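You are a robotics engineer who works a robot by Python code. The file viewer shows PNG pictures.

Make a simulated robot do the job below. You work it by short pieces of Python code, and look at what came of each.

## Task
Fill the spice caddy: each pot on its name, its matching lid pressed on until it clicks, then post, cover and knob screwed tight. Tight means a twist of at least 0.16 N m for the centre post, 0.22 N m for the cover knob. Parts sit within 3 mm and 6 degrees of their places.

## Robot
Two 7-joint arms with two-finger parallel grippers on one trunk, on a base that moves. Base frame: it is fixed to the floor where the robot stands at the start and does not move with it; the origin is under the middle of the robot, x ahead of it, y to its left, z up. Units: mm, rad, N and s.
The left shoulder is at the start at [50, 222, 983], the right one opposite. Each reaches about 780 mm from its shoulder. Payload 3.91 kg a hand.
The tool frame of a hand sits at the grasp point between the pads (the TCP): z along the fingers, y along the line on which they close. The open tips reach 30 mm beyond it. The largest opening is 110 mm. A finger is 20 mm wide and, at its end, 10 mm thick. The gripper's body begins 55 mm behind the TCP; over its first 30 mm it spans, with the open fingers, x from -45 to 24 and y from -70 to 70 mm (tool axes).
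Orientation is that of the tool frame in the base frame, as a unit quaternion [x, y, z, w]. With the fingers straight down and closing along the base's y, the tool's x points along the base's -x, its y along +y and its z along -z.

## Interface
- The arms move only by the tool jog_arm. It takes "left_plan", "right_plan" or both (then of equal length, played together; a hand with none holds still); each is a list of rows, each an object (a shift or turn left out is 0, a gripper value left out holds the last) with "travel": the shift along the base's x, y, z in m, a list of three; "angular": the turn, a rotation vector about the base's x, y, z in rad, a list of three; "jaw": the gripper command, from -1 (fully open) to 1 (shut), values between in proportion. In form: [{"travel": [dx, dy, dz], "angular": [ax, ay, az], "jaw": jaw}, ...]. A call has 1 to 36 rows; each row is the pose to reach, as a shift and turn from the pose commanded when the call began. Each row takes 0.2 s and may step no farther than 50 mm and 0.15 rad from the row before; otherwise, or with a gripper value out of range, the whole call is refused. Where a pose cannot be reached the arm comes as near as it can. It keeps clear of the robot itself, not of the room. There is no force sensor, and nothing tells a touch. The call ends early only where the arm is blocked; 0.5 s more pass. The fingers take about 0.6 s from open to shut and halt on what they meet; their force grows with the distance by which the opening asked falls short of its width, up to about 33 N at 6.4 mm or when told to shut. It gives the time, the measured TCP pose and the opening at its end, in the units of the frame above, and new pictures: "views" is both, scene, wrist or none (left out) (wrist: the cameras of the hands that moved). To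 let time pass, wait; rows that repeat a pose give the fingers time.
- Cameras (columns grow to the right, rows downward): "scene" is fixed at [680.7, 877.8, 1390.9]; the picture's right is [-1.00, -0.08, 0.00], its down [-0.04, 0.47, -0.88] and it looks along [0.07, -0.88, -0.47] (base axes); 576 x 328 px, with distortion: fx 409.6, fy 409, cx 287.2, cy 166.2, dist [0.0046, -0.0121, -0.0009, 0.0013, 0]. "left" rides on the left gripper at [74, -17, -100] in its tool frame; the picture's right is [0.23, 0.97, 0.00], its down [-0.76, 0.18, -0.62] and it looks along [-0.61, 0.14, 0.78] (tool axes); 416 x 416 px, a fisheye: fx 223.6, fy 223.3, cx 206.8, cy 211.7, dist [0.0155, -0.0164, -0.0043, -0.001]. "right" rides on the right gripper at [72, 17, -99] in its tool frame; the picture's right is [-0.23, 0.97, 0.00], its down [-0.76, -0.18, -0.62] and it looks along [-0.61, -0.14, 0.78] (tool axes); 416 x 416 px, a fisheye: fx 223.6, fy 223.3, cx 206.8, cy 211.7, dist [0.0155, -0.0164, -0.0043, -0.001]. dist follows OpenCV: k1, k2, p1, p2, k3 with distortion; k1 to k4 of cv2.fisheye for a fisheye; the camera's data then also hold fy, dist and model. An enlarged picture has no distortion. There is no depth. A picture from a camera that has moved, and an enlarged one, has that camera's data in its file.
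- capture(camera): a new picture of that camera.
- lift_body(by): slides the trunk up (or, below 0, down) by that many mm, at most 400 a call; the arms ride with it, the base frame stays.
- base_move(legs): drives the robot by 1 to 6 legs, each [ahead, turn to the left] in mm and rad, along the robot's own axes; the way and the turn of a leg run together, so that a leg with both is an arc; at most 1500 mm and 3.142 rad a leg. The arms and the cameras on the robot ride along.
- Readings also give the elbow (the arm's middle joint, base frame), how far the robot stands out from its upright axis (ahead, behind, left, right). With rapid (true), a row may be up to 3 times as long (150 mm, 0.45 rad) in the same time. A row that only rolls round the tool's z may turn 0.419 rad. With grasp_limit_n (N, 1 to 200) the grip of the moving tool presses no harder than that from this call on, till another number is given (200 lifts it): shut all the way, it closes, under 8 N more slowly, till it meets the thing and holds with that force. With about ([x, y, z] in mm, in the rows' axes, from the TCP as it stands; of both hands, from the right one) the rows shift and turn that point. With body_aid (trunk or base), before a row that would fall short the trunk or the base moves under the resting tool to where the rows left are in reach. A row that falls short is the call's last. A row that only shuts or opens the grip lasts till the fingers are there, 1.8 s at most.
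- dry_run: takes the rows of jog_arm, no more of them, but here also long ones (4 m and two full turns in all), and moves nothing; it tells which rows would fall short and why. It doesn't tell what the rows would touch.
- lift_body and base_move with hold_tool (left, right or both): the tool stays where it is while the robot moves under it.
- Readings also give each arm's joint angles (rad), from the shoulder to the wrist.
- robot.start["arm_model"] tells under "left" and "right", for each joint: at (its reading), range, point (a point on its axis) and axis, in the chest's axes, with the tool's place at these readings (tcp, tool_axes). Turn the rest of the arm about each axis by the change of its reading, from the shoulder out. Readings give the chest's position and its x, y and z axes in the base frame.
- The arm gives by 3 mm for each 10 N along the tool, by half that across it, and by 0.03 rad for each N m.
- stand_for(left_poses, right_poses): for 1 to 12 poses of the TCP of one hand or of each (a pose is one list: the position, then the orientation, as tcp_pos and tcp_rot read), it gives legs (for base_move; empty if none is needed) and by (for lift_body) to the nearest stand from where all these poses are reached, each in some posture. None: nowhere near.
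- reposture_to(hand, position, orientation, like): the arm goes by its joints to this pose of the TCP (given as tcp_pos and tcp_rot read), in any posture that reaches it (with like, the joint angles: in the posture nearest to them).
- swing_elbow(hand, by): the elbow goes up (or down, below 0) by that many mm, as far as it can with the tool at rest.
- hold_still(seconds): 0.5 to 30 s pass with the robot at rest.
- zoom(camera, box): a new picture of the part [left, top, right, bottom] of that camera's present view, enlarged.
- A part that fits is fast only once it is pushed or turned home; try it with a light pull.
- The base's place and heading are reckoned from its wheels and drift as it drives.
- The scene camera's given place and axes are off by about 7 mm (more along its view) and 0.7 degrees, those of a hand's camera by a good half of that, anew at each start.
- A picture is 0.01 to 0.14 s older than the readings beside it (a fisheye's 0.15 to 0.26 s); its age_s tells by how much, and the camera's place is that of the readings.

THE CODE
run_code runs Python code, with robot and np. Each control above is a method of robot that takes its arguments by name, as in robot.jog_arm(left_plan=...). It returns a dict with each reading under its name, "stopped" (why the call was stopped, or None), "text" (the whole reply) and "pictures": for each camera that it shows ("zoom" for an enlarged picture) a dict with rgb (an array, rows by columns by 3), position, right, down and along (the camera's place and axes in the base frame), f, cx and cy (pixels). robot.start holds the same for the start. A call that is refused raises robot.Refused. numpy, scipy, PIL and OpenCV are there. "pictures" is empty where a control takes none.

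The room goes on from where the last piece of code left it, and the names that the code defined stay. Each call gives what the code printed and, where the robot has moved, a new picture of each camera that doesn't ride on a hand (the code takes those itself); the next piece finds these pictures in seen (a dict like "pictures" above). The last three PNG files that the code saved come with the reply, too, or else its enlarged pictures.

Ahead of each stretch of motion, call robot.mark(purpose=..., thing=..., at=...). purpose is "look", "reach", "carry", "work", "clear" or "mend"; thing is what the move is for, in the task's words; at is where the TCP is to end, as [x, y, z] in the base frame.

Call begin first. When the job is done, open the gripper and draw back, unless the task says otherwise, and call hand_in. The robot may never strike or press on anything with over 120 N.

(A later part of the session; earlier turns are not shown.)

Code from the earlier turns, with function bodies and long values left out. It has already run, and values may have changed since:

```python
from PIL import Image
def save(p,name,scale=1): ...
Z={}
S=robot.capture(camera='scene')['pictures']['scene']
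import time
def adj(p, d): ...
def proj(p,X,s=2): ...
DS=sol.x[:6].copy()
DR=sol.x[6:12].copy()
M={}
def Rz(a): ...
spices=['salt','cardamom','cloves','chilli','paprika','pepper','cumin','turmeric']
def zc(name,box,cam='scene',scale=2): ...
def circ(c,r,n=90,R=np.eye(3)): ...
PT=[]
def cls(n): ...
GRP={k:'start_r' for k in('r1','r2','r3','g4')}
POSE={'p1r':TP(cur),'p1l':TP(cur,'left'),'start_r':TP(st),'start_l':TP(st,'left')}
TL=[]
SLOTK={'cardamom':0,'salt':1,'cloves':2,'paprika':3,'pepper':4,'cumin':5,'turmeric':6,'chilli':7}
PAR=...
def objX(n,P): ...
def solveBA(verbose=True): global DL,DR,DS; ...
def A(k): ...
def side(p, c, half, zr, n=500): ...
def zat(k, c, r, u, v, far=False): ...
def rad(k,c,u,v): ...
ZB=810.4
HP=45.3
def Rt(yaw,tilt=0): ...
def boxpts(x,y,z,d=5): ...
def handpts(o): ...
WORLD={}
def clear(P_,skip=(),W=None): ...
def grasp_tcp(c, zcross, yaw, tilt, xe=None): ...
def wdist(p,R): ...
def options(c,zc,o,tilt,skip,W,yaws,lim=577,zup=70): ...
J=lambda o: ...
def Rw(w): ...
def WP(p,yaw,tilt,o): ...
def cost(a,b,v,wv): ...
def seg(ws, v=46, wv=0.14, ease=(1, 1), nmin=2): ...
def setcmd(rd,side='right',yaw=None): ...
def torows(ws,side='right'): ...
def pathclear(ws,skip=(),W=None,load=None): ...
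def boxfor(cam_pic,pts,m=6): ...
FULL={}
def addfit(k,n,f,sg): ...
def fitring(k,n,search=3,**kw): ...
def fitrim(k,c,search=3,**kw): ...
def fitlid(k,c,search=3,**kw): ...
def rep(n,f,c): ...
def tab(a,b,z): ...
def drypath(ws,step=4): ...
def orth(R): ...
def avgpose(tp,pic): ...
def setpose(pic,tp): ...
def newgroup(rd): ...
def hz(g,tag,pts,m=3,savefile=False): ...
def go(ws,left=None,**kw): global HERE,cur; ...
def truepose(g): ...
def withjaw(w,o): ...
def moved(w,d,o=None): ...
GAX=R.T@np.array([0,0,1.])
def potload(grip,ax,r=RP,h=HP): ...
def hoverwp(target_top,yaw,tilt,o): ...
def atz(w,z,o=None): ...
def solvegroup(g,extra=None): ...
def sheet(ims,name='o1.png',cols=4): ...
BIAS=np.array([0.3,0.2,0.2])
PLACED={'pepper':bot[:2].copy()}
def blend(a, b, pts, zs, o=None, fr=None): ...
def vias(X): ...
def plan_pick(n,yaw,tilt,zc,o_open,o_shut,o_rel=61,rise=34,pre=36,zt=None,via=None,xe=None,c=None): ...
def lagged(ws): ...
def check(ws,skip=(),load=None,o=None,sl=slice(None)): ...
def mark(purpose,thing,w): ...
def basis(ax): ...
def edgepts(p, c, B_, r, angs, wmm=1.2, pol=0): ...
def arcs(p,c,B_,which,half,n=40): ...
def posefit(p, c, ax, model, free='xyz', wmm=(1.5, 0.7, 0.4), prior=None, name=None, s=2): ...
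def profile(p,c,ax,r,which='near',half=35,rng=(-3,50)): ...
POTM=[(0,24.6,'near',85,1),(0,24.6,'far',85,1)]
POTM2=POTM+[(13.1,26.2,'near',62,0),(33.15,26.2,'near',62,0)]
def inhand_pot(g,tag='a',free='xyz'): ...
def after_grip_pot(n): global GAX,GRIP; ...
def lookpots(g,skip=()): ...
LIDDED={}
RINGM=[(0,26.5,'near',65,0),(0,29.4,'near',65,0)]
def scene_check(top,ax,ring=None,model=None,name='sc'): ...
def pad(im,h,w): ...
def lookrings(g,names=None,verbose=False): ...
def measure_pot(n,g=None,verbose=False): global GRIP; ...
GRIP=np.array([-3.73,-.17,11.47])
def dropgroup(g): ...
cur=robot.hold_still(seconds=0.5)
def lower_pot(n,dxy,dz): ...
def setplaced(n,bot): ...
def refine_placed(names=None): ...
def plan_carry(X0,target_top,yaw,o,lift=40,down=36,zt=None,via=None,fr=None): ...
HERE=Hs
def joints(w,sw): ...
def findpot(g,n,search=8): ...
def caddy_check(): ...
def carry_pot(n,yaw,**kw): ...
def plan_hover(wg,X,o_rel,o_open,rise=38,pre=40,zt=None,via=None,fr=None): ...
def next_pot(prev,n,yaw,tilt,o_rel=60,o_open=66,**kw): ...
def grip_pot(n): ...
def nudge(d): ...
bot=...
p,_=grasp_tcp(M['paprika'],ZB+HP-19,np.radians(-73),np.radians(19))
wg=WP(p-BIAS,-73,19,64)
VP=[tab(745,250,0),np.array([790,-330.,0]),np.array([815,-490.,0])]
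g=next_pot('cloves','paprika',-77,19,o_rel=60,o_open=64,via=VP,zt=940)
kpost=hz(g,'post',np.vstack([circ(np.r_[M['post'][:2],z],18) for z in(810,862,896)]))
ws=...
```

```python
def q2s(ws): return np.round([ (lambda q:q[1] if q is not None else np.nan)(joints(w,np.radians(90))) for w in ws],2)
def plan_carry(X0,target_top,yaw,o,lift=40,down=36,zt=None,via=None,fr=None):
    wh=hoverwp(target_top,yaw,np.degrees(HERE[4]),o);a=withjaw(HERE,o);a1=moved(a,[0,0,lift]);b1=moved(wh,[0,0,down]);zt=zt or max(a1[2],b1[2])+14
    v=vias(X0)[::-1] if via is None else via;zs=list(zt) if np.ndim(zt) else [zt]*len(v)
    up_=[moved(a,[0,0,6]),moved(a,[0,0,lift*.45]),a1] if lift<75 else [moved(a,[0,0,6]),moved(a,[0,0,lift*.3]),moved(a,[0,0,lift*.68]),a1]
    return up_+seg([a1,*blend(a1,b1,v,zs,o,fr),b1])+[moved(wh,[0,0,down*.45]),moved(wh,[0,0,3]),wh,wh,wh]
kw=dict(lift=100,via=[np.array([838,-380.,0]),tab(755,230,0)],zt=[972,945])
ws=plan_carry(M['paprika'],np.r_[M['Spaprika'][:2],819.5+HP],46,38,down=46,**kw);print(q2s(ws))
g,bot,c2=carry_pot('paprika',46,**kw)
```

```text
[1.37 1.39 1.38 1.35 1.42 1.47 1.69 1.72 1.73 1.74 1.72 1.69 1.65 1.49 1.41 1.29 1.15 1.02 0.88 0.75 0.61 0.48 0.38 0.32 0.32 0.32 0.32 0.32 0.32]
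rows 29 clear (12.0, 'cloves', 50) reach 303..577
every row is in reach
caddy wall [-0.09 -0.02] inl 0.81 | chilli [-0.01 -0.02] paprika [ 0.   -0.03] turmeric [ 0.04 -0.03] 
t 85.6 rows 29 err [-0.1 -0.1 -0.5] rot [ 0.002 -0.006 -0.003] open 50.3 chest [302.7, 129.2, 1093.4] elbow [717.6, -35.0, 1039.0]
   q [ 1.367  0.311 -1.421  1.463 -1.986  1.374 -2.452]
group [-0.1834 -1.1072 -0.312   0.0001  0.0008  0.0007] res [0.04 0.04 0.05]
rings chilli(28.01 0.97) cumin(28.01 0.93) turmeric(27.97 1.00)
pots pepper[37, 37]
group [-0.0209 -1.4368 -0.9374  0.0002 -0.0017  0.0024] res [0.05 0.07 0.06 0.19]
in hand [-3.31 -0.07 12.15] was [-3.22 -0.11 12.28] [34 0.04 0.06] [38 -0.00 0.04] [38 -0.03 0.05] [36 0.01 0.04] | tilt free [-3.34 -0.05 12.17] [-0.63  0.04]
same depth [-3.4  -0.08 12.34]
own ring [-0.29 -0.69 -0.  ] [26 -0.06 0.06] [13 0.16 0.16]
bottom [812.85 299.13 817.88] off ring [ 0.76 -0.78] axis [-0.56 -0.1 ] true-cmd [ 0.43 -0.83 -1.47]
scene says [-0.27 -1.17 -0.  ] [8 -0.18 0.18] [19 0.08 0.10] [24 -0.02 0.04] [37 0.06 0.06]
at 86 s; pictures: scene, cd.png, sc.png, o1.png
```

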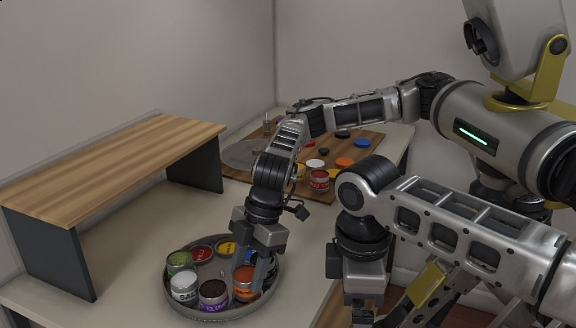

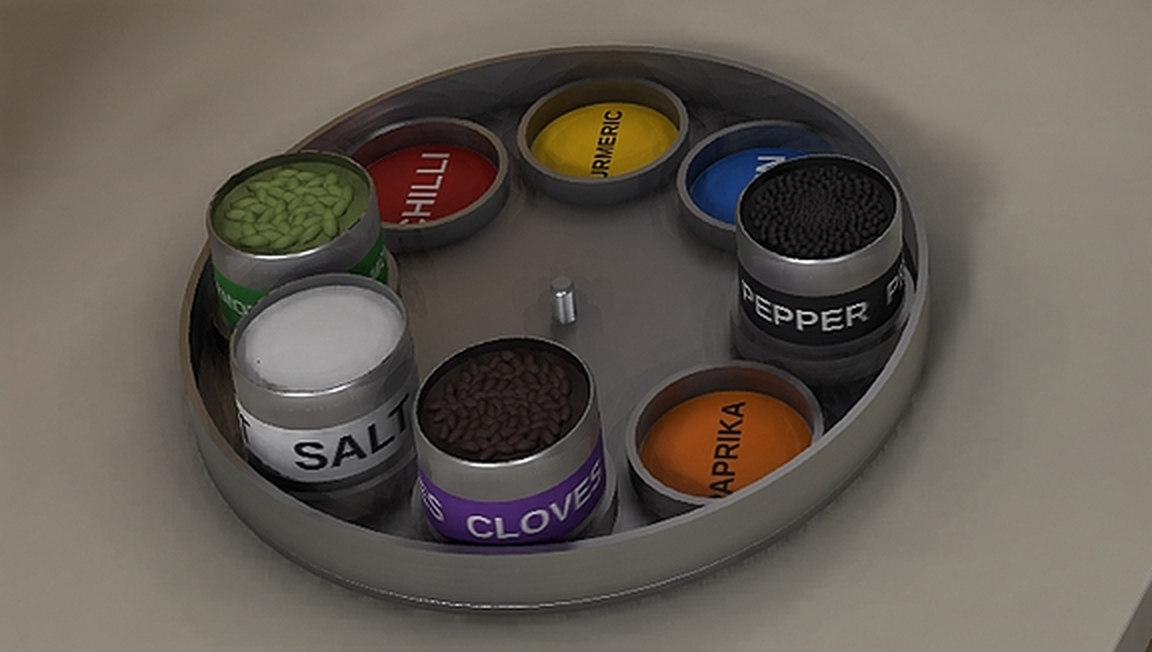

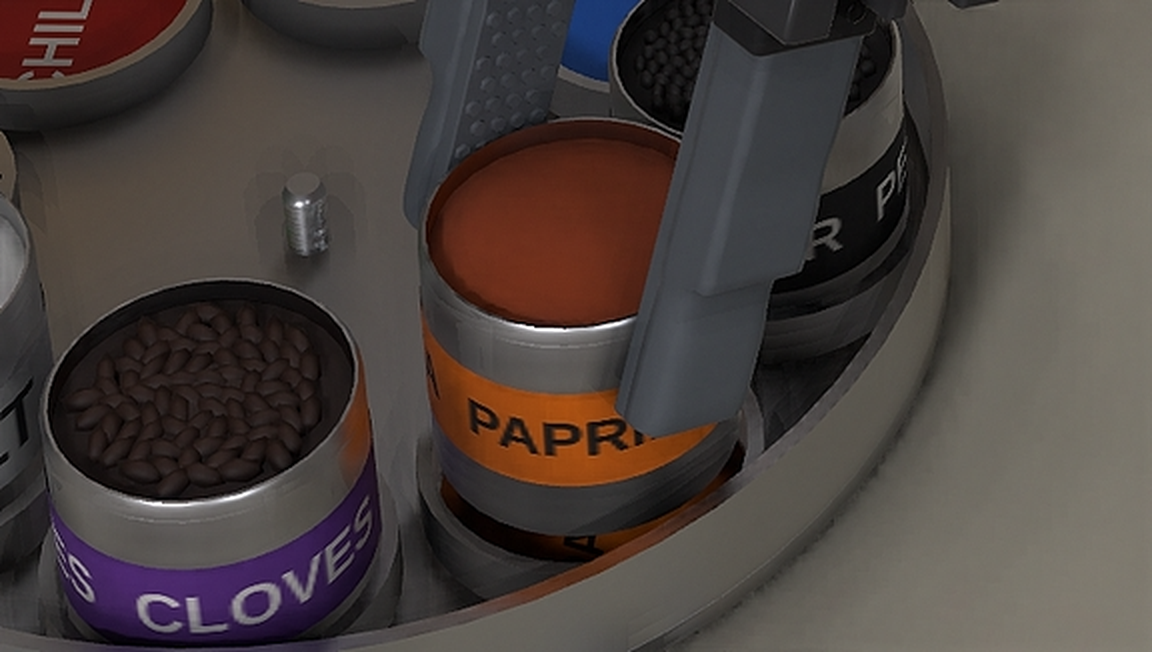

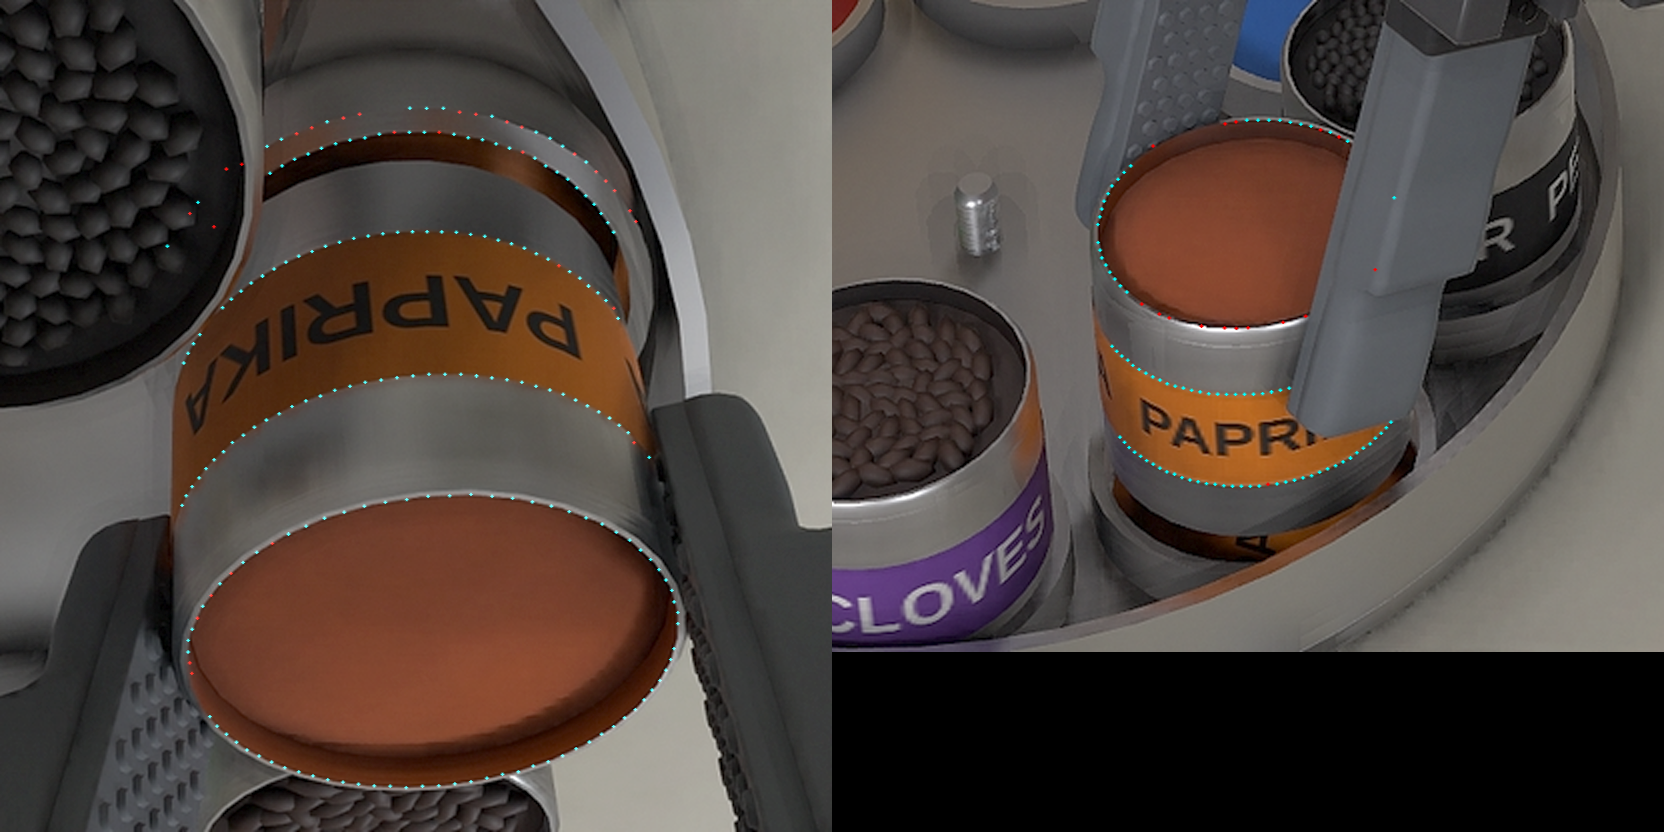

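```python
POTOBS={n:[] for n in spices}
def lookpots(g,skip=(),use=False):
    good=[]
    for n in PLACED:
        if n in skip or n in LIDDED: continue
        c=M[n+'@'];uv=proj(adj(FULL[g],DR),c,1)[0]
        if not(5<uv[0]<411 and 5<uv[1]<280): continue
        k=hz(g,n+'@',np.vstack([circ(c,31),circ(c-[0,0,35],30)]));f=fitrim(k,c,2.5)
        if f is None or f['inl']<.5: continue
        c2,_,info,_=posefit(A(k),f['c'],[0,0,1.],POTM,'xy' if use else 'xyz',wmm=(.7,.4));cnt=[int(x[1:]) for x in info.split() if x[0]=='[']
        if min(cnt)>=18:
            good.append('%s%s%s'%(n,cnt,c2-c))
            if use: PT.append((k,n+'@',*proj(A(k),c2,1)[0],.15))
            else: POTOBS[n].append(c2)
    print('pots',*good)
def nrings(g): return sum(GRP.get(o[0])==g and o[1][0]=='S' for o in PT)
def measure_pot(n,g=None,verbose=False):
    global GRIP
    g=g or newgroup(cur);lookrings(g,[s for s in spices if s not in PLACED and s!=n] or ['-'][:0] or None if len(PLACED)<7 else [n],verbose) if len(PLACED)<7 else None
    if nrings(g)>=3: solvegroup(g);lookpots(g)
    else:
        lookpots(g,use=True)
        if any(GRP.get(o[0])==g for o in PT): solvegroup(g)
    k,im,_=inhand_pot(g);p,R=truepose(g)
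    c2,_,info,_=posefit(A(k),p+R@GRIP,R@GAX,POTM2,'xy',wmm=(1,.6,.4));top=c2;ax=R@GAX;bot=top-ax*HP
    c2,_,info,im2=posefit(A(k),M['S'+n],[0,0,1.],RINGM,'xy',wmm=(1.2,.7,.4),name='');print('own ring',c2-M['S'+n],info)
    print('bottom',bot,'off ring',(bot-M['S'+n])[:2],'axis',np.degrees(ax[:2]),'true-cmd',p-HERE[:3])
    i3=scene_check(top,ax);Image.fromarray(np.hstack([np.maximum(im,im2),pad(i3[:,160:992],832,832)])).save('o1.png');return g,bot,c2
PT[:]=[o for o in PT if not(GRP.get(o[0])==g and '@' in o[1])]
g,bot,c2=measure_pot('paprika',g)
```

```text
group [-0.194  -1.1174 -0.3116  0.0001  0.0008  0.0006] res [0.04 0.04 0.05]
rings chilli(28.01 0.97) cumin(28.01 0.93) turmeric(27.97 1.00)
group [-0.1756 -1.1218 -0.3126  0.0001  0.0008  0.0007] res [0.04 0.04 0.05]
pots pepper[40, 40][ 0.58  0.58 -0.37] cardamom[35, 31][-2.22  0.51  1.15] cloves[24, 40][ 0.55  0.6  -0.52]
in hand [-3.32 -0.08 12.14] was [-3.22 -0.11 12.28] [35 0.06 0.08] [38 0.00 0.04] [38 -0.04 0.04] [38 0.01 0.03] | tilt free [-3.32 -0.05 12.12] [-0.51  0.11]
own ring [-0.24 -0.05 -0.  ] [27 -0.05 0.05] [14 0.12 0.17]
bottom [812.58 299.43 818.49] off ring [ 0.49 -0.48] axis [-0.42 -0.09] true-cmd [ 0.28 -0.52 -0.84]
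scene says [-0.25 -0.89 -0.  ] [8 -0.11 0.13] [12 0.13 0.15] [24 -0.01 0.03] [34 0.05 0.05]
at 86 s; pictures: sc.png, o1.png
```

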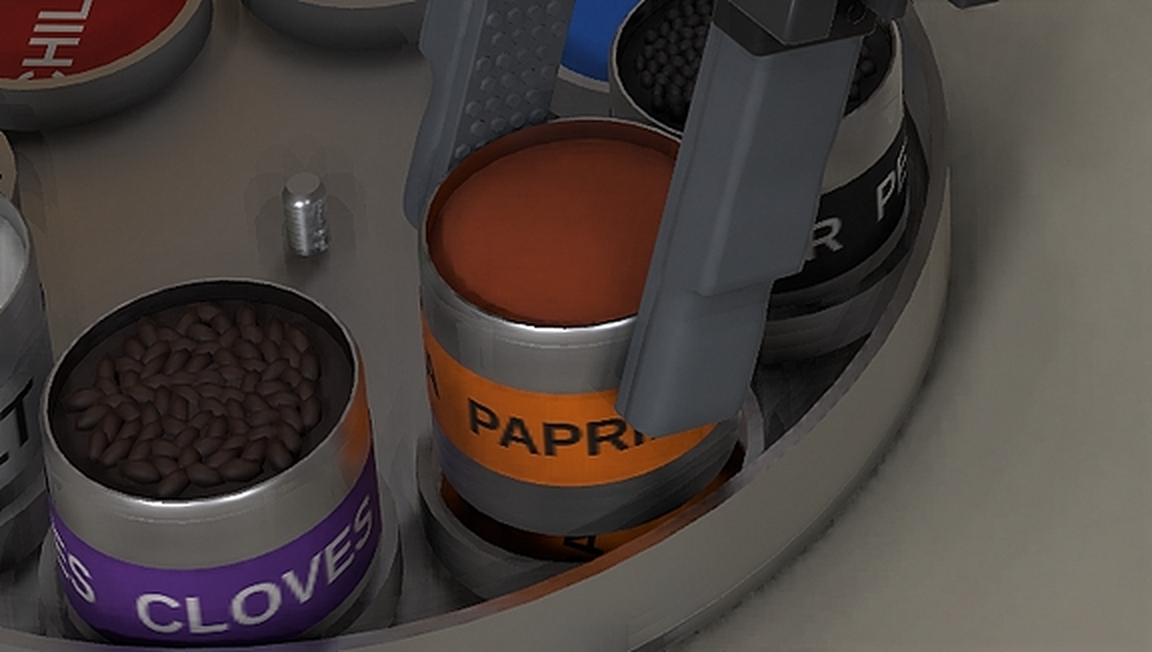

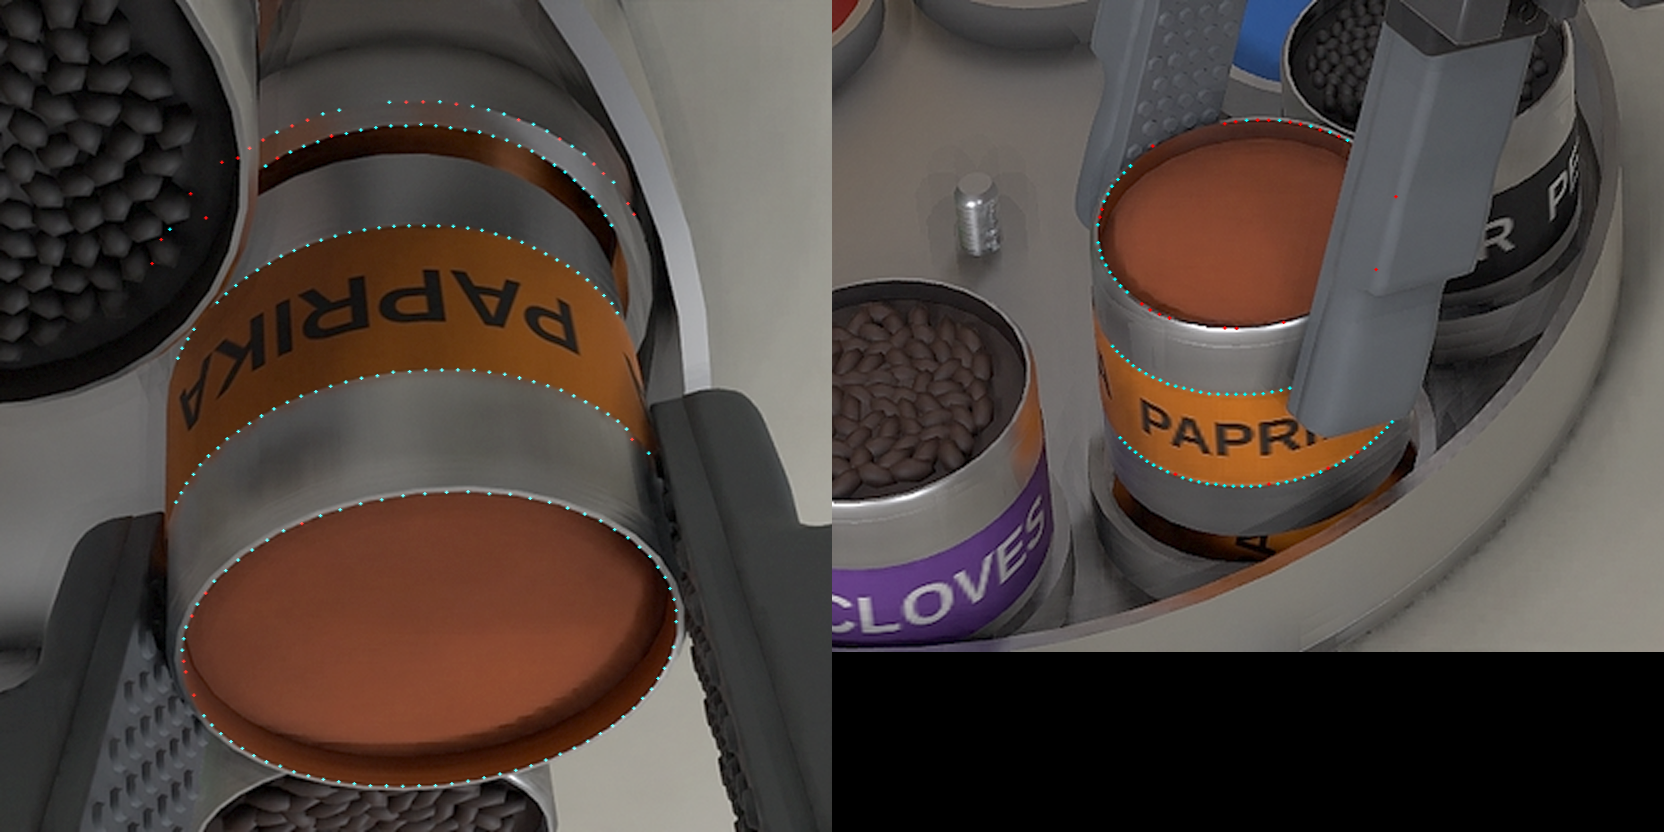

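```python
g,bot=lower_pot('paprika',[-.55,.85],-13.0)
```

```text
t 86.9 rows 6 err [-0.4 -0.1 -0.6] rot [ 0.004 -0.007 -0.003] open 50.3 chest [302.6, 129.2, 1093.5] elbow [715.6, -33.4, 1032.8]
   q [ 1.347  0.307 -1.435  1.456 -2.004  1.349 -2.447]
group [ 0.3171 -0.3691  0.4181 -0.0001  0.0007  0.0006] res [0.05 0.04 0.08]
rings chilli(28.02 0.97) cumin(27.92 0.91) turmeric(27.95 0.99)
group [ 0.318  -0.3596  0.4191 -0.0002  0.0007  0.0005] res [0.05 0.04 0.08]
pots pepper[40, 40][ 0.76  0.49 -0.37] cloves[40, 40][ 0.42  0.26 -0.1 ]
in hand [-3.35 -0.1  12.2 ] was [-3.22 -0.11 12.28] [34 0.03 0.06] [38 0.00 0.04] [36 -0.04 0.05] [31 0.04 0.04] | tilt free [-3.32 -0.08 12.13] [-0.55 -0.02]
own ring [ 0.09 -0.26 -0.  ] [12 -0.12 0.16] [30 0.03 0.07]
bottom [811.95 300.77 805.9 ] off ring [-0.14  0.86] axis [-0.45 -0.21] true-cmd [ 0.13 -0.14 -0.45]
scene says [-0.69 -0.83 -0.01] [9 -0.20 0.21] [18 0.06 0.08] [24 -0.03 0.04] [21 0.09 0.10]
at 87 s; pictures: scene, sc.png, o1.png
```

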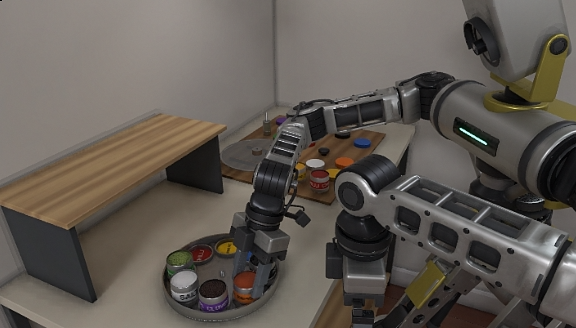

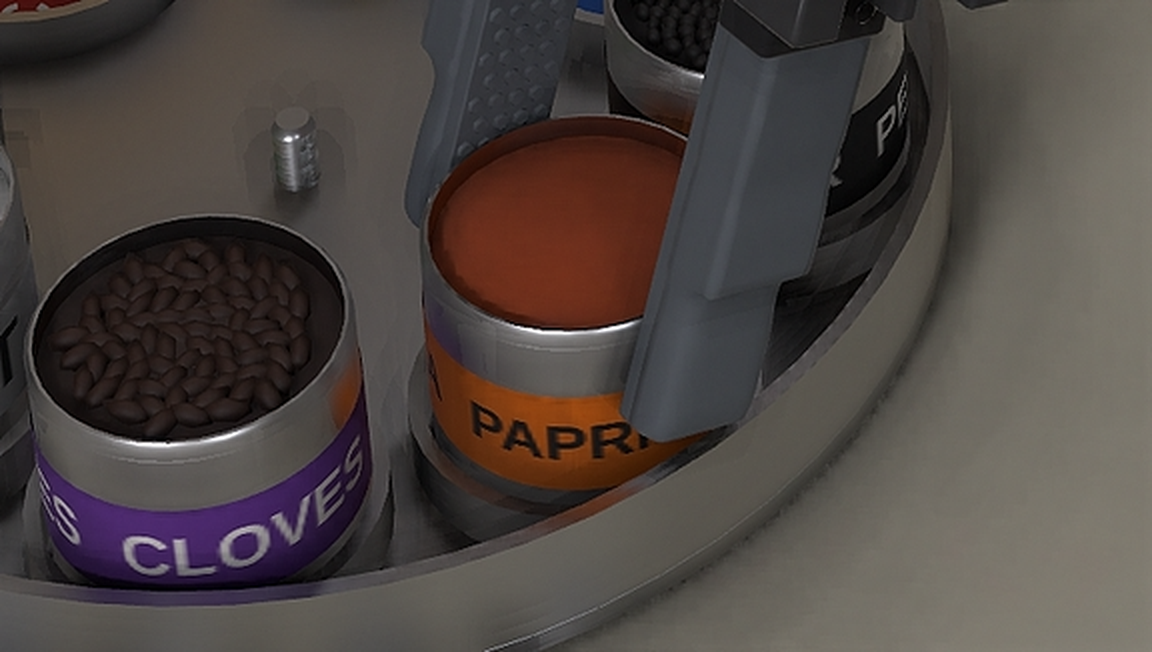

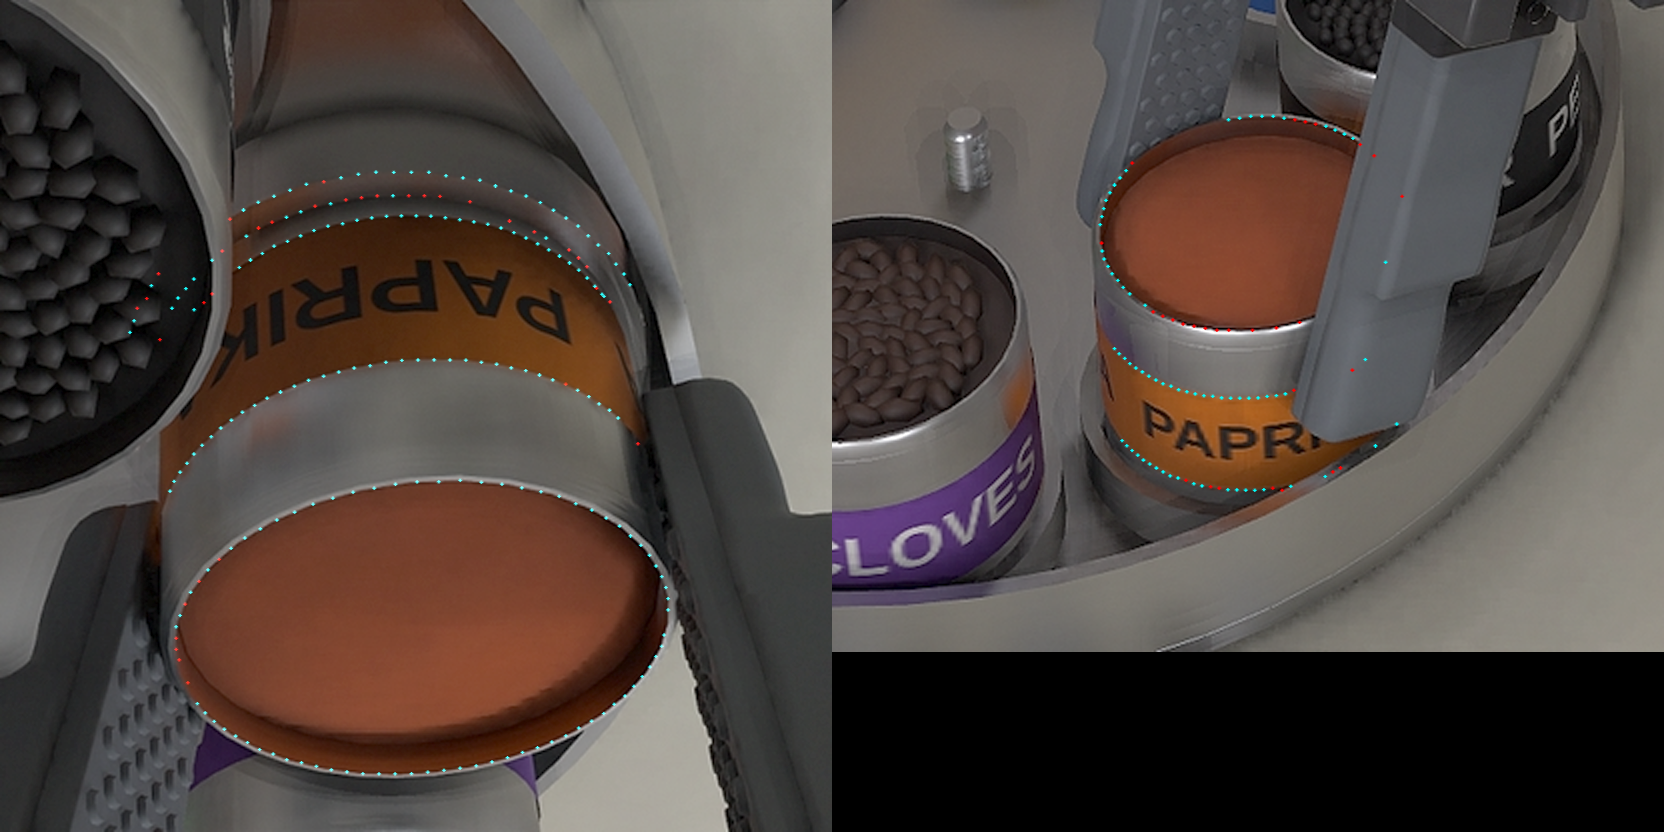

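```python
setplaced('paprika',bot)
g=next_pot('paprika','cumin',-62,11)
refine_placed(['paprika','pepper','cloves']);
```

```text
rows 30 clear (3.5, 'paprika', 0) reach 299..567
every row is in reach
t 87.5 rows 1 err [-0.5  0.2 -1.9] rot [ 0.005 -0.005  0.   ] open 60.4 chest [302.7, 129.2, 1093.4] elbow [714.4, -33.7, 1033.4]
   q [ 1.346  0.307 -1.435  1.456 -2.005  1.347 -2.447]
t 93.0 rows 27 err [ 0.6 -0.5 -0.1] rot [-0.002 -0.003  0.008] open 66.5 chest [302.7, 128.9, 1092.4] elbow [507.7, -351.2, 1098.7]
   q [ 1.279  1.717 -1.405  0.672 -1.52   1.344 -2.754]
cumin seen [ 733.09 -588.48  855.72] d [ 0.58 -2.67 -0.01] [38 0.06 0.06] [40 0.01 0.04] [39 0.01 0.03] [38 -0.04 0.04]
descend [ -0.1   -1.74 -39.83]
t 94.3 rows 4 err [-1.2  1.9 -0.3] rot [-0.001 -0.004 -0.003] open 66.5 chest [302.6, 129.0, 1092.4] elbow [510.6, -349.5, 1098.5]
   q [ 1.239  1.698 -1.593  0.661 -1.337  1.208 -2.756]
t 94.8 rows 1 err [-1.1  1.9 -0.2] rot [-0.001 -0.004 -0.003] open 50.5 chest [302.6, 129.0, 1092.4] elbow [510.6, -349.5, 1098.5]
   q [ 1.239  1.698 -1.593  0.661 -1.337  1.208 -2.756]
in hand [-2.55 -0.21 11.4 ] was [-2.56 -0.17 11.31] [34 0.06 0.06] [37 0.03 0.04] [36 0.02 0.06] [39 -0.05 0.05] | tilt free [-2.55 -0.2  11.38] [ 0.1  -0.15]
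paprika scene [811.19 300.12 851.4 ] [-0.76 -0.65 -0.  ] off ring [-0.9   0.21] [29 0.05 0.09] [4 0.23 0.23] [40 -0.00 0.05] [24 0.05 0.09]
pepper scene [790.87 239.5  851.3 ] [ 0.07  0.2  -0.  ] off ring [-0.25 -0.57] [33 0.06 0.07] [19 0.17 0.17] [35 -0.04 0.04] [17 0.09 0.09]
cloves scene [868.58 328.07 851.4 ] [-0.37 -0.06 -0.  ] off ring [-0.66  0.69] [31 0.07 0.11] [21 0.15 0.15] [40 0.03 0.03] [17 0.03 0.08]
at 95 s; pictures: scene, o1.png, sc.png, o2.png
```

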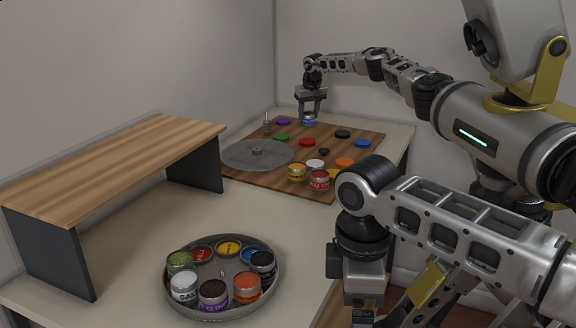

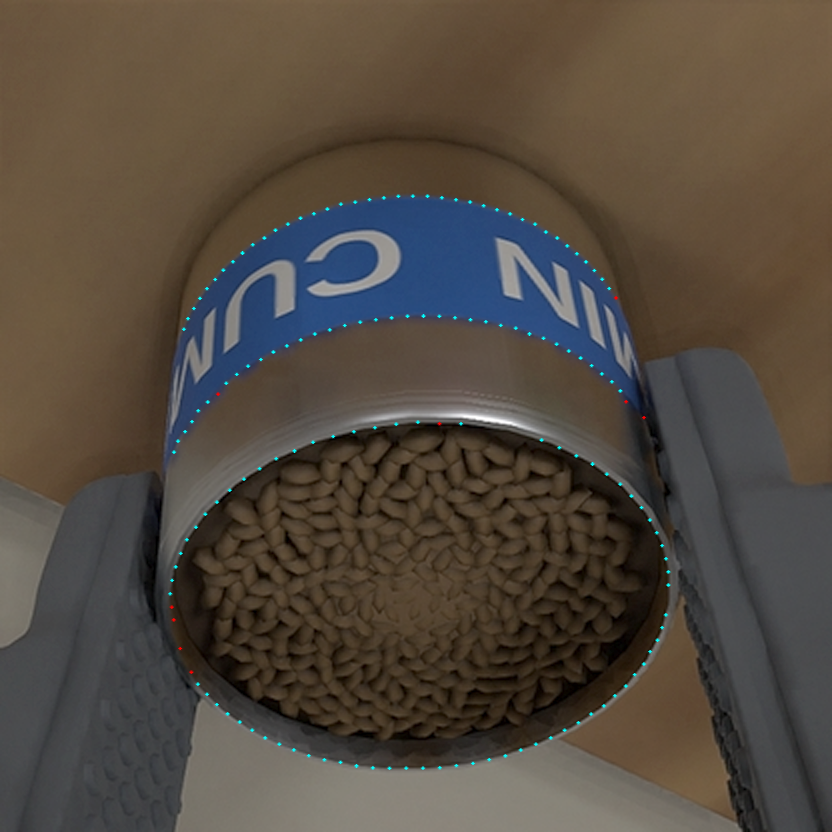

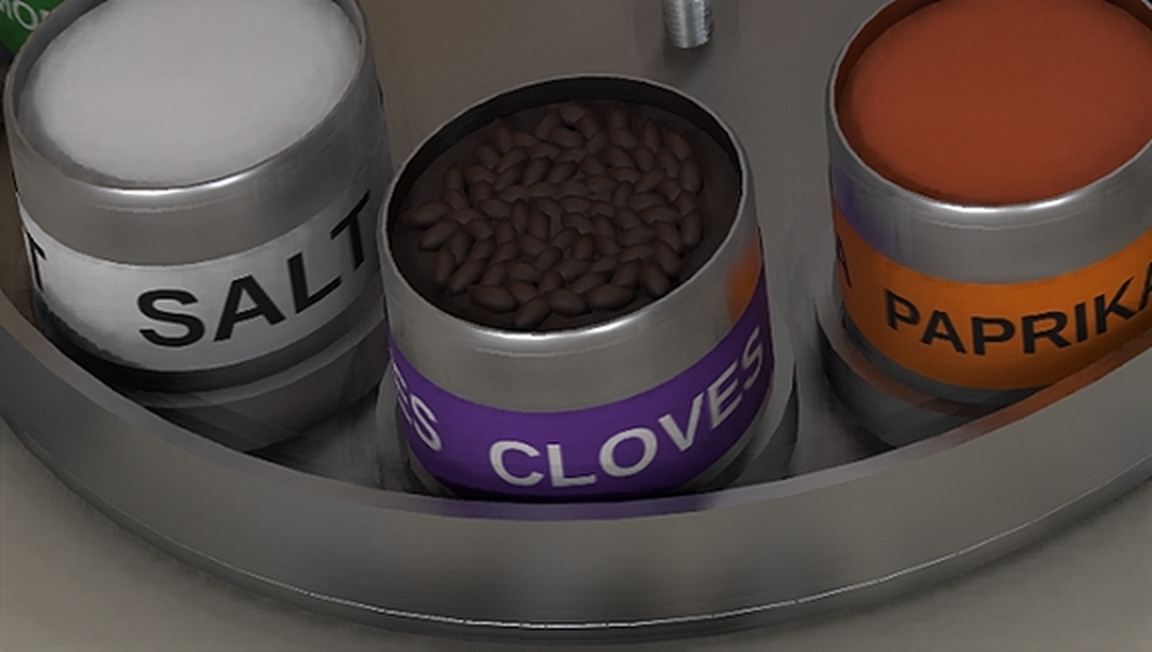

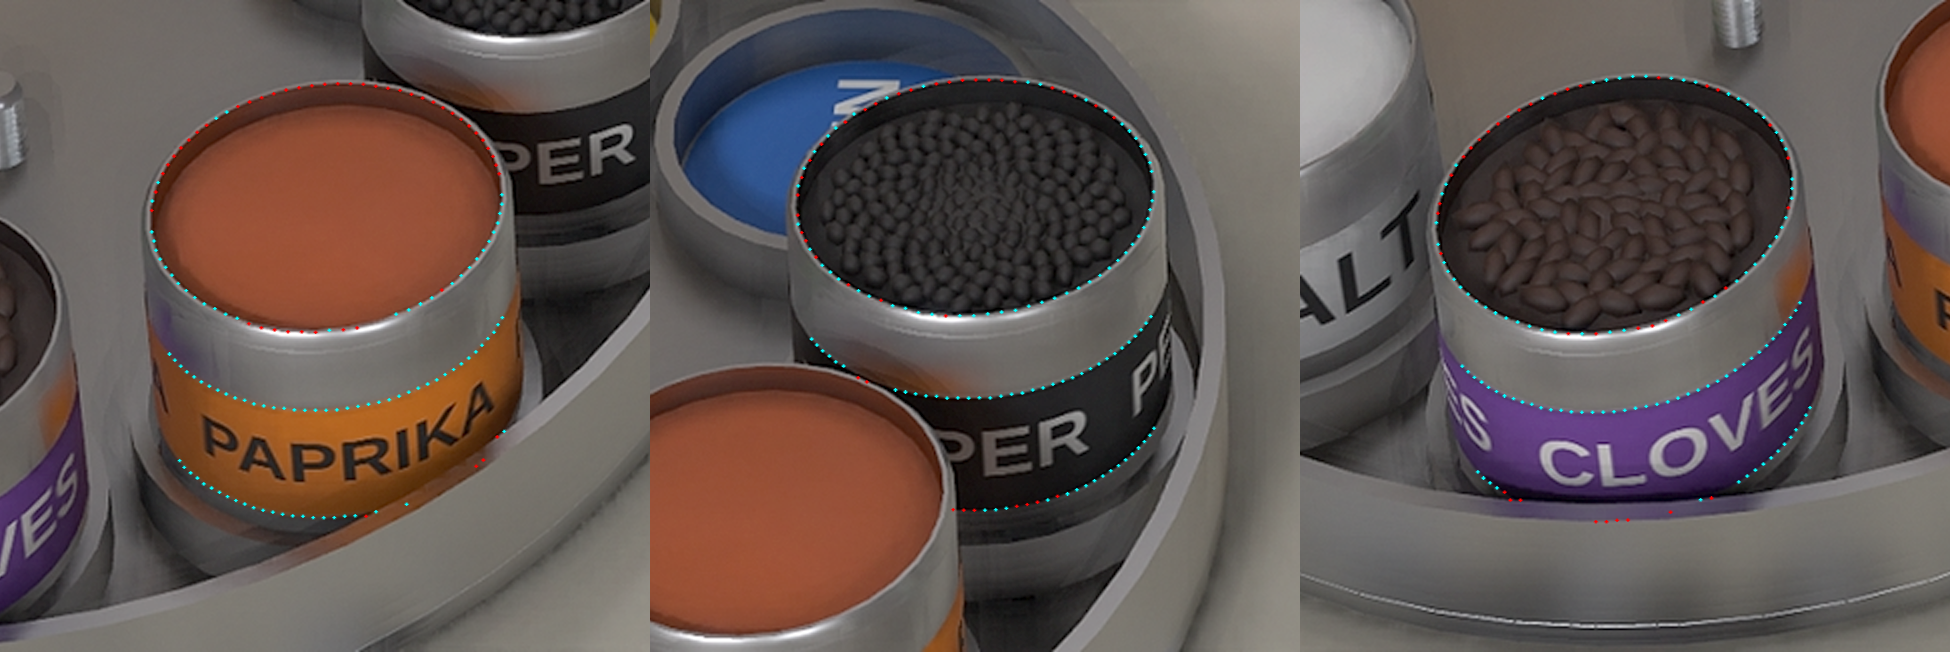

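```python
PAR['zp']=np.array([851.3])
def objX(n,P):
    c=cls(n)
    if c=='ring':
        a=P['cad'][3]+SLOTK[n[1:]]*np.pi/4;return np.r_[P['cad'][:2]+P['cad'][2]*np.array([np.cos(a),np.sin(a)]),P['zc'][2]]
    if n=='stud': return np.r_[P['cad'][:2],P['o_stud'][2]]
    X=P['o_'+n].copy()
    if n.endswith('@'): X[2]=P['zp'][0]
    elif c: X[2]=P['zc'][0 if c=='pot' else 1]
    return X
NS=[0]
def scene_pots(names):
    for n in names:
        c=M[n+'@'];NS[0]+=1;k='sp%d'%NS[0];zc(k,boxfor(adj(S,DS),np.vstack([circ(c,34),circ(c-[0,0,45],34)]),2))
        c2,_,info,_=posefit(A(k),c,[0,0,1.],POTM2,'xy',wmm=(1.2,.7,.4));PT.append((k,n+'@',*proj(A(k),c2,1)[0],.15));print(n,c2-c,info)
scene_pots(list(PLACED))
for k in [k for k in GRP if k.endswith('@') and GRP[k] in POSE]:
    n=[s for s in spices if k.endswith(s+'@')][0];c=M[n+'@'];f=fitrim(k,c,2.5)
    if f is None or f['inl']<.5: continue
    c2,_,info,_=posefit(A(k),f['c'],[0,0,1.],POTM,'xy',wmm=(.7,.4));cnt=[int(x[1:]) for x in info.split() if x[0]=='[']
    if min(cnt)>=22 and np.linalg.norm(c2-c)<1.5: PT.append((k,n+'@',*proj(A(k),c2,1)[0],.12));print(k,c2-c,cnt)
used={GRP.get(o[0]) for o in PT}|{o[1] for o in TL}
ALLPOSE=dict(POSE)
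for gg in list(POSE):
    if gg not in used: POSE.pop(gg);PAR.pop('g_'+gg,None)
# held pots are centred between the pads
for gg,k in(('p4','p4a'),):
    pass
t0=time.time();s,sd=solveBA();print(time.time()-t0,PAR['zp'],sd['zp'])
POSE.update(ALLPOSE)
for n in PLACED: print(n,M[n+'@'],(M[n+'@']-M['S'+n])[:2])
```

```text
pepper [ 0.06  0.2  -0.  ] [33 0.04 0.07] [19 0.16 0.16] [35 -0.02 0.05] [18 0.08 0.08]
salt [-0.05 -0.13 -0.  ] [7 -0.04 0.06] [4 0.19 0.19] [34 -0.01 0.05] [35 0.03 0.05]
cardamom [-0.14  0.06 -0.  ] [23 0.04 0.10] [21 0.14 0.14] [25 -0.01 0.04] [2 -0.28 0.28]
cloves [-0.37 -0.06 -0.  ] [29 0.07 0.11] [22 0.14 0.14] [40 0.01 0.04] [17 0.03 0.08]
paprika [-0.77 -0.65 -0.  ] [29 0.05 0.10] [10 0.23 0.23] [40 -0.02 0.04] [21 0.06 0.09]
p25pepper@ [ 0.34  0.61 -0.  ] [36, 31]
p26pepper@ [ 0.48  0.53 -0.  ] [33, 33]
p26cloves@ [ 0.25  0.15 -0.  ] [40, 40]
cost 58.34951274660938 524
scene [-0.3767 -1.6829  6.3776  0.0124 -0.011   0.0053] +- [0.7278 0.5318 0.7549 0.0005 0.0008 0.0006]
right [  0.4322  -1.1618 -10.8139   0.0027  -0.0017   0.0078] +- [0.2438 0.2606 0.3129 0.0006 0.0008 0.0008]
left [-0.2347 -1.1385  3.2196  0.0019  0.0012 -0.0007] +- [1.0551 1.0635 0.6313 0.0018 0.0017 0.0015]
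odo [-0.8083 -0.0967  0.0018] +- [0.8557 1.3841 0.0016]
zc [855.707  821.8629 815.7346] +- [0.4545 0.4589 0.4053]
cad [873.7606 245.5924  82.9177   0.0561] +- [0.2713 0.2699 0.0744 0.0009]
  big a4 paprika [-0.02  3.58]
29.94298505783081 [851.7] [0.4]
pepper [790.74 240.81 851.7 ] [-0.24 -0.14]
salt [929.22 306.67 851.7 ] [ 0.21 -0.75]
cardamom [956.11 250.63 851.7 ] [-0.43  0.39]
cloves [868.47 329.18 851.7 ] [-0.65  0.8 ]
paprika [810.99 301.32 851.7 ] [-0.94  0.47]
at 95 s; pictures: sp3.png, sp4.png, sp5.png
```

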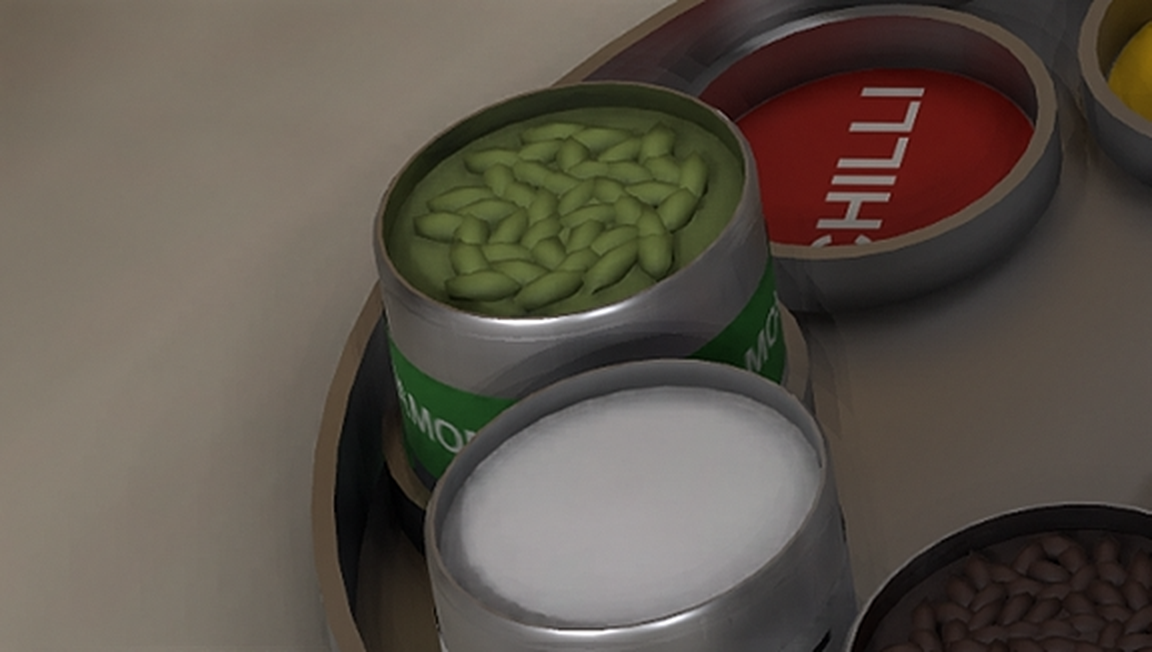

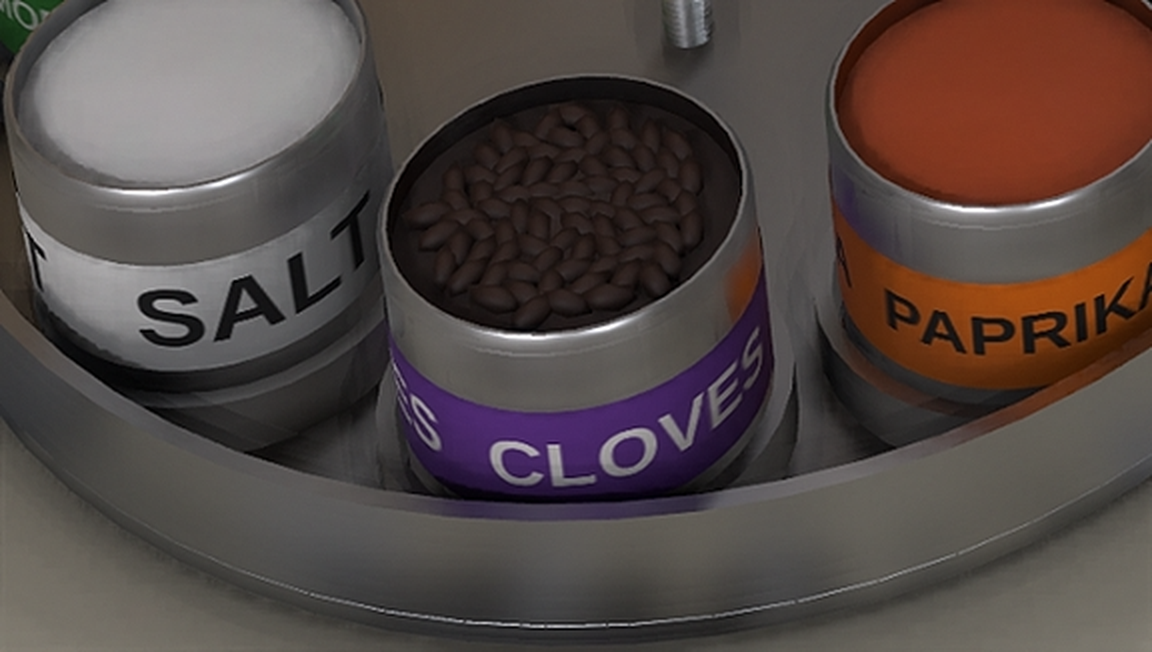

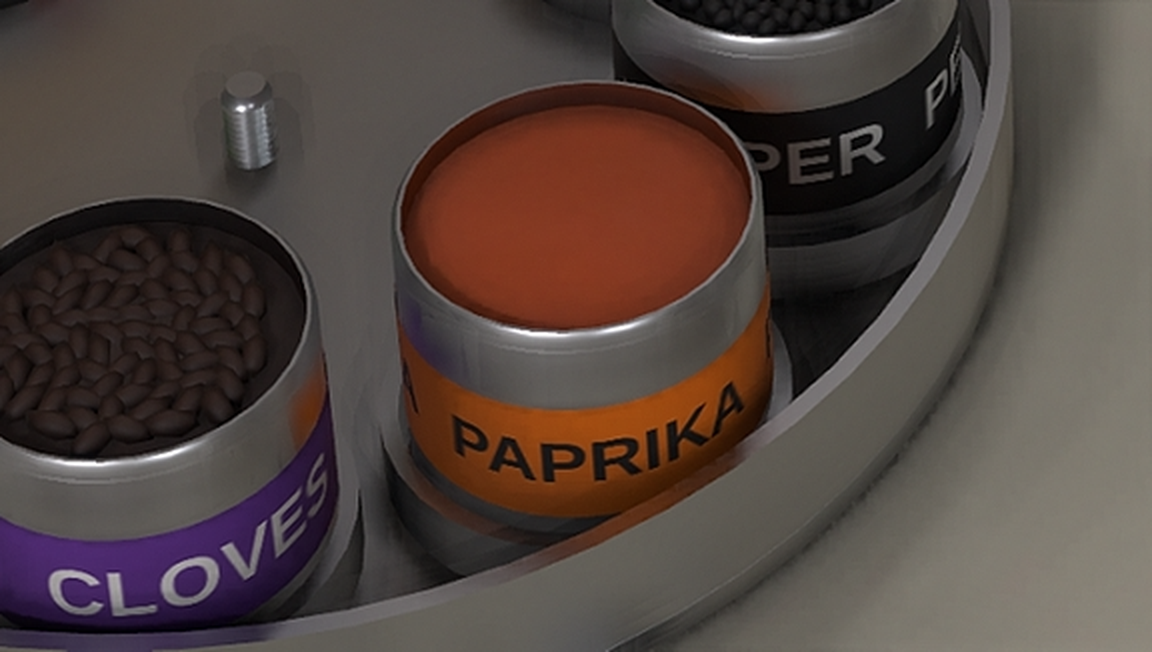

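```python
ZF=806.25;BIAS=np.array([0.3,0.3,-0.3])
for n in PLACED: WORLD[n]=(M[n+'@'][:2].copy(),26,851.7)
def setplaced(n,bot):
    PLACED[n]=bot[:2].copy();WORLD[n]=(bot[:2].copy(),26,851.7);M[n+'@']=np.r_[bot[:2],851.7]
def measure_pot(n,g=None,verbose=False):
    g=g or newgroup(cur);free=[s for s in spices if s not in PLACED and s!=n]
    if free: lookrings(g,free,verbose)
    lookpots(g,use=True)
    if any(GRP.get(o[0])==g for o in PT): solvegroup(g)
    k,im,_=inhand_pot(g);p,R=truepose(g)
    c2,_,info,_=posefit(A(k),p+R@GRIP,R@GAX,POTM2,'xy',wmm=(1,.6,.4));top=c2;ax=R@GAX;bot=top-ax*HP
    c2,_,info,im2=posefit(A(k),M['S'+n],[0,0,1.],RINGM,'xy',wmm=(1.2,.7,.4),name='');print('own ring',c2-M['S'+n],info)
    print('bottom',bot,'off ring',(bot-M['S'+n])[:2],'axis',np.degrees(ax[:2]),'true-cmd',p-HERE[:3])
    i3=scene_check(top,ax);Image.fromarray(np.hstack([np.maximum(im,im2),pad(i3[:,160:992],832,832)])).save('o1.png');return g,bot,c2
g=newgroup(cur);k,im,GRIP=inhand_pot(g)
g,bot,c2=carry_pot('cumin',-28);save(FULL[g],'full.png',2)
```

```text
in hand [-2.5  -0.02 11.25] was [-2.55 -0.21 11.4 ] [32 0.07 0.07] [38 0.02 0.04] [36 0.04 0.05] [38 -0.08 0.08] | tilt free [-2.5  -0.02 11.2 ] [ 0.09 -0.23]
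rows 27 clear (12.0, 'pepper', 46) reach 315..568
every row is in reach
caddy wall [-0.08 -0.07] inl 0.81 | chilli [-0.02 -0.  ] turmeric [ 0.04 -0.03] 
t 100.3 rows 27 err [ 1.2 -0.3 -0.7] rot [-0.001 -0.004  0.004] open 50.5 chest [303.7, 128.6, 1094.8] elbow [720.0, -77.3, 1056.6]
   q [ 1.433  0.464 -1.487  1.548 -1.88   1.655 -1.239]
rings
pots pepper[27, 26][ 0.12 -1.02 -0.  ]
group [-0.0692  0.9829 -0.1028  0.     -0.     -0.0001] res [0.02]
in hand [-2.49  0.05 11.22] was [-2.5  -0.02 11.25] [35 0.08 0.08] [38 0.02 0.02] [37 0.02 0.04] [40 -0.05 0.06] | tilt free [-2.52  0.05 11.21] [ 0.23 -0.02]
own ring [-0.22  0.39  0.  ] [22 -0.06 0.10] [12 0.15 0.18]
bottom [818.95 184.05 819.62] off ring [0.44 0.29] axis [0.04 0.09] true-cmd [ 0.7   0.6  -0.19]
scene says [-0.17 -0.21  0.  ] [3 -0.25 0.25] [7 0.05 0.14] [25 0.01 0.04] [19 0.04 0.09]
at 100 s; pictures: scene, sc.png, o1.png, full.png
```

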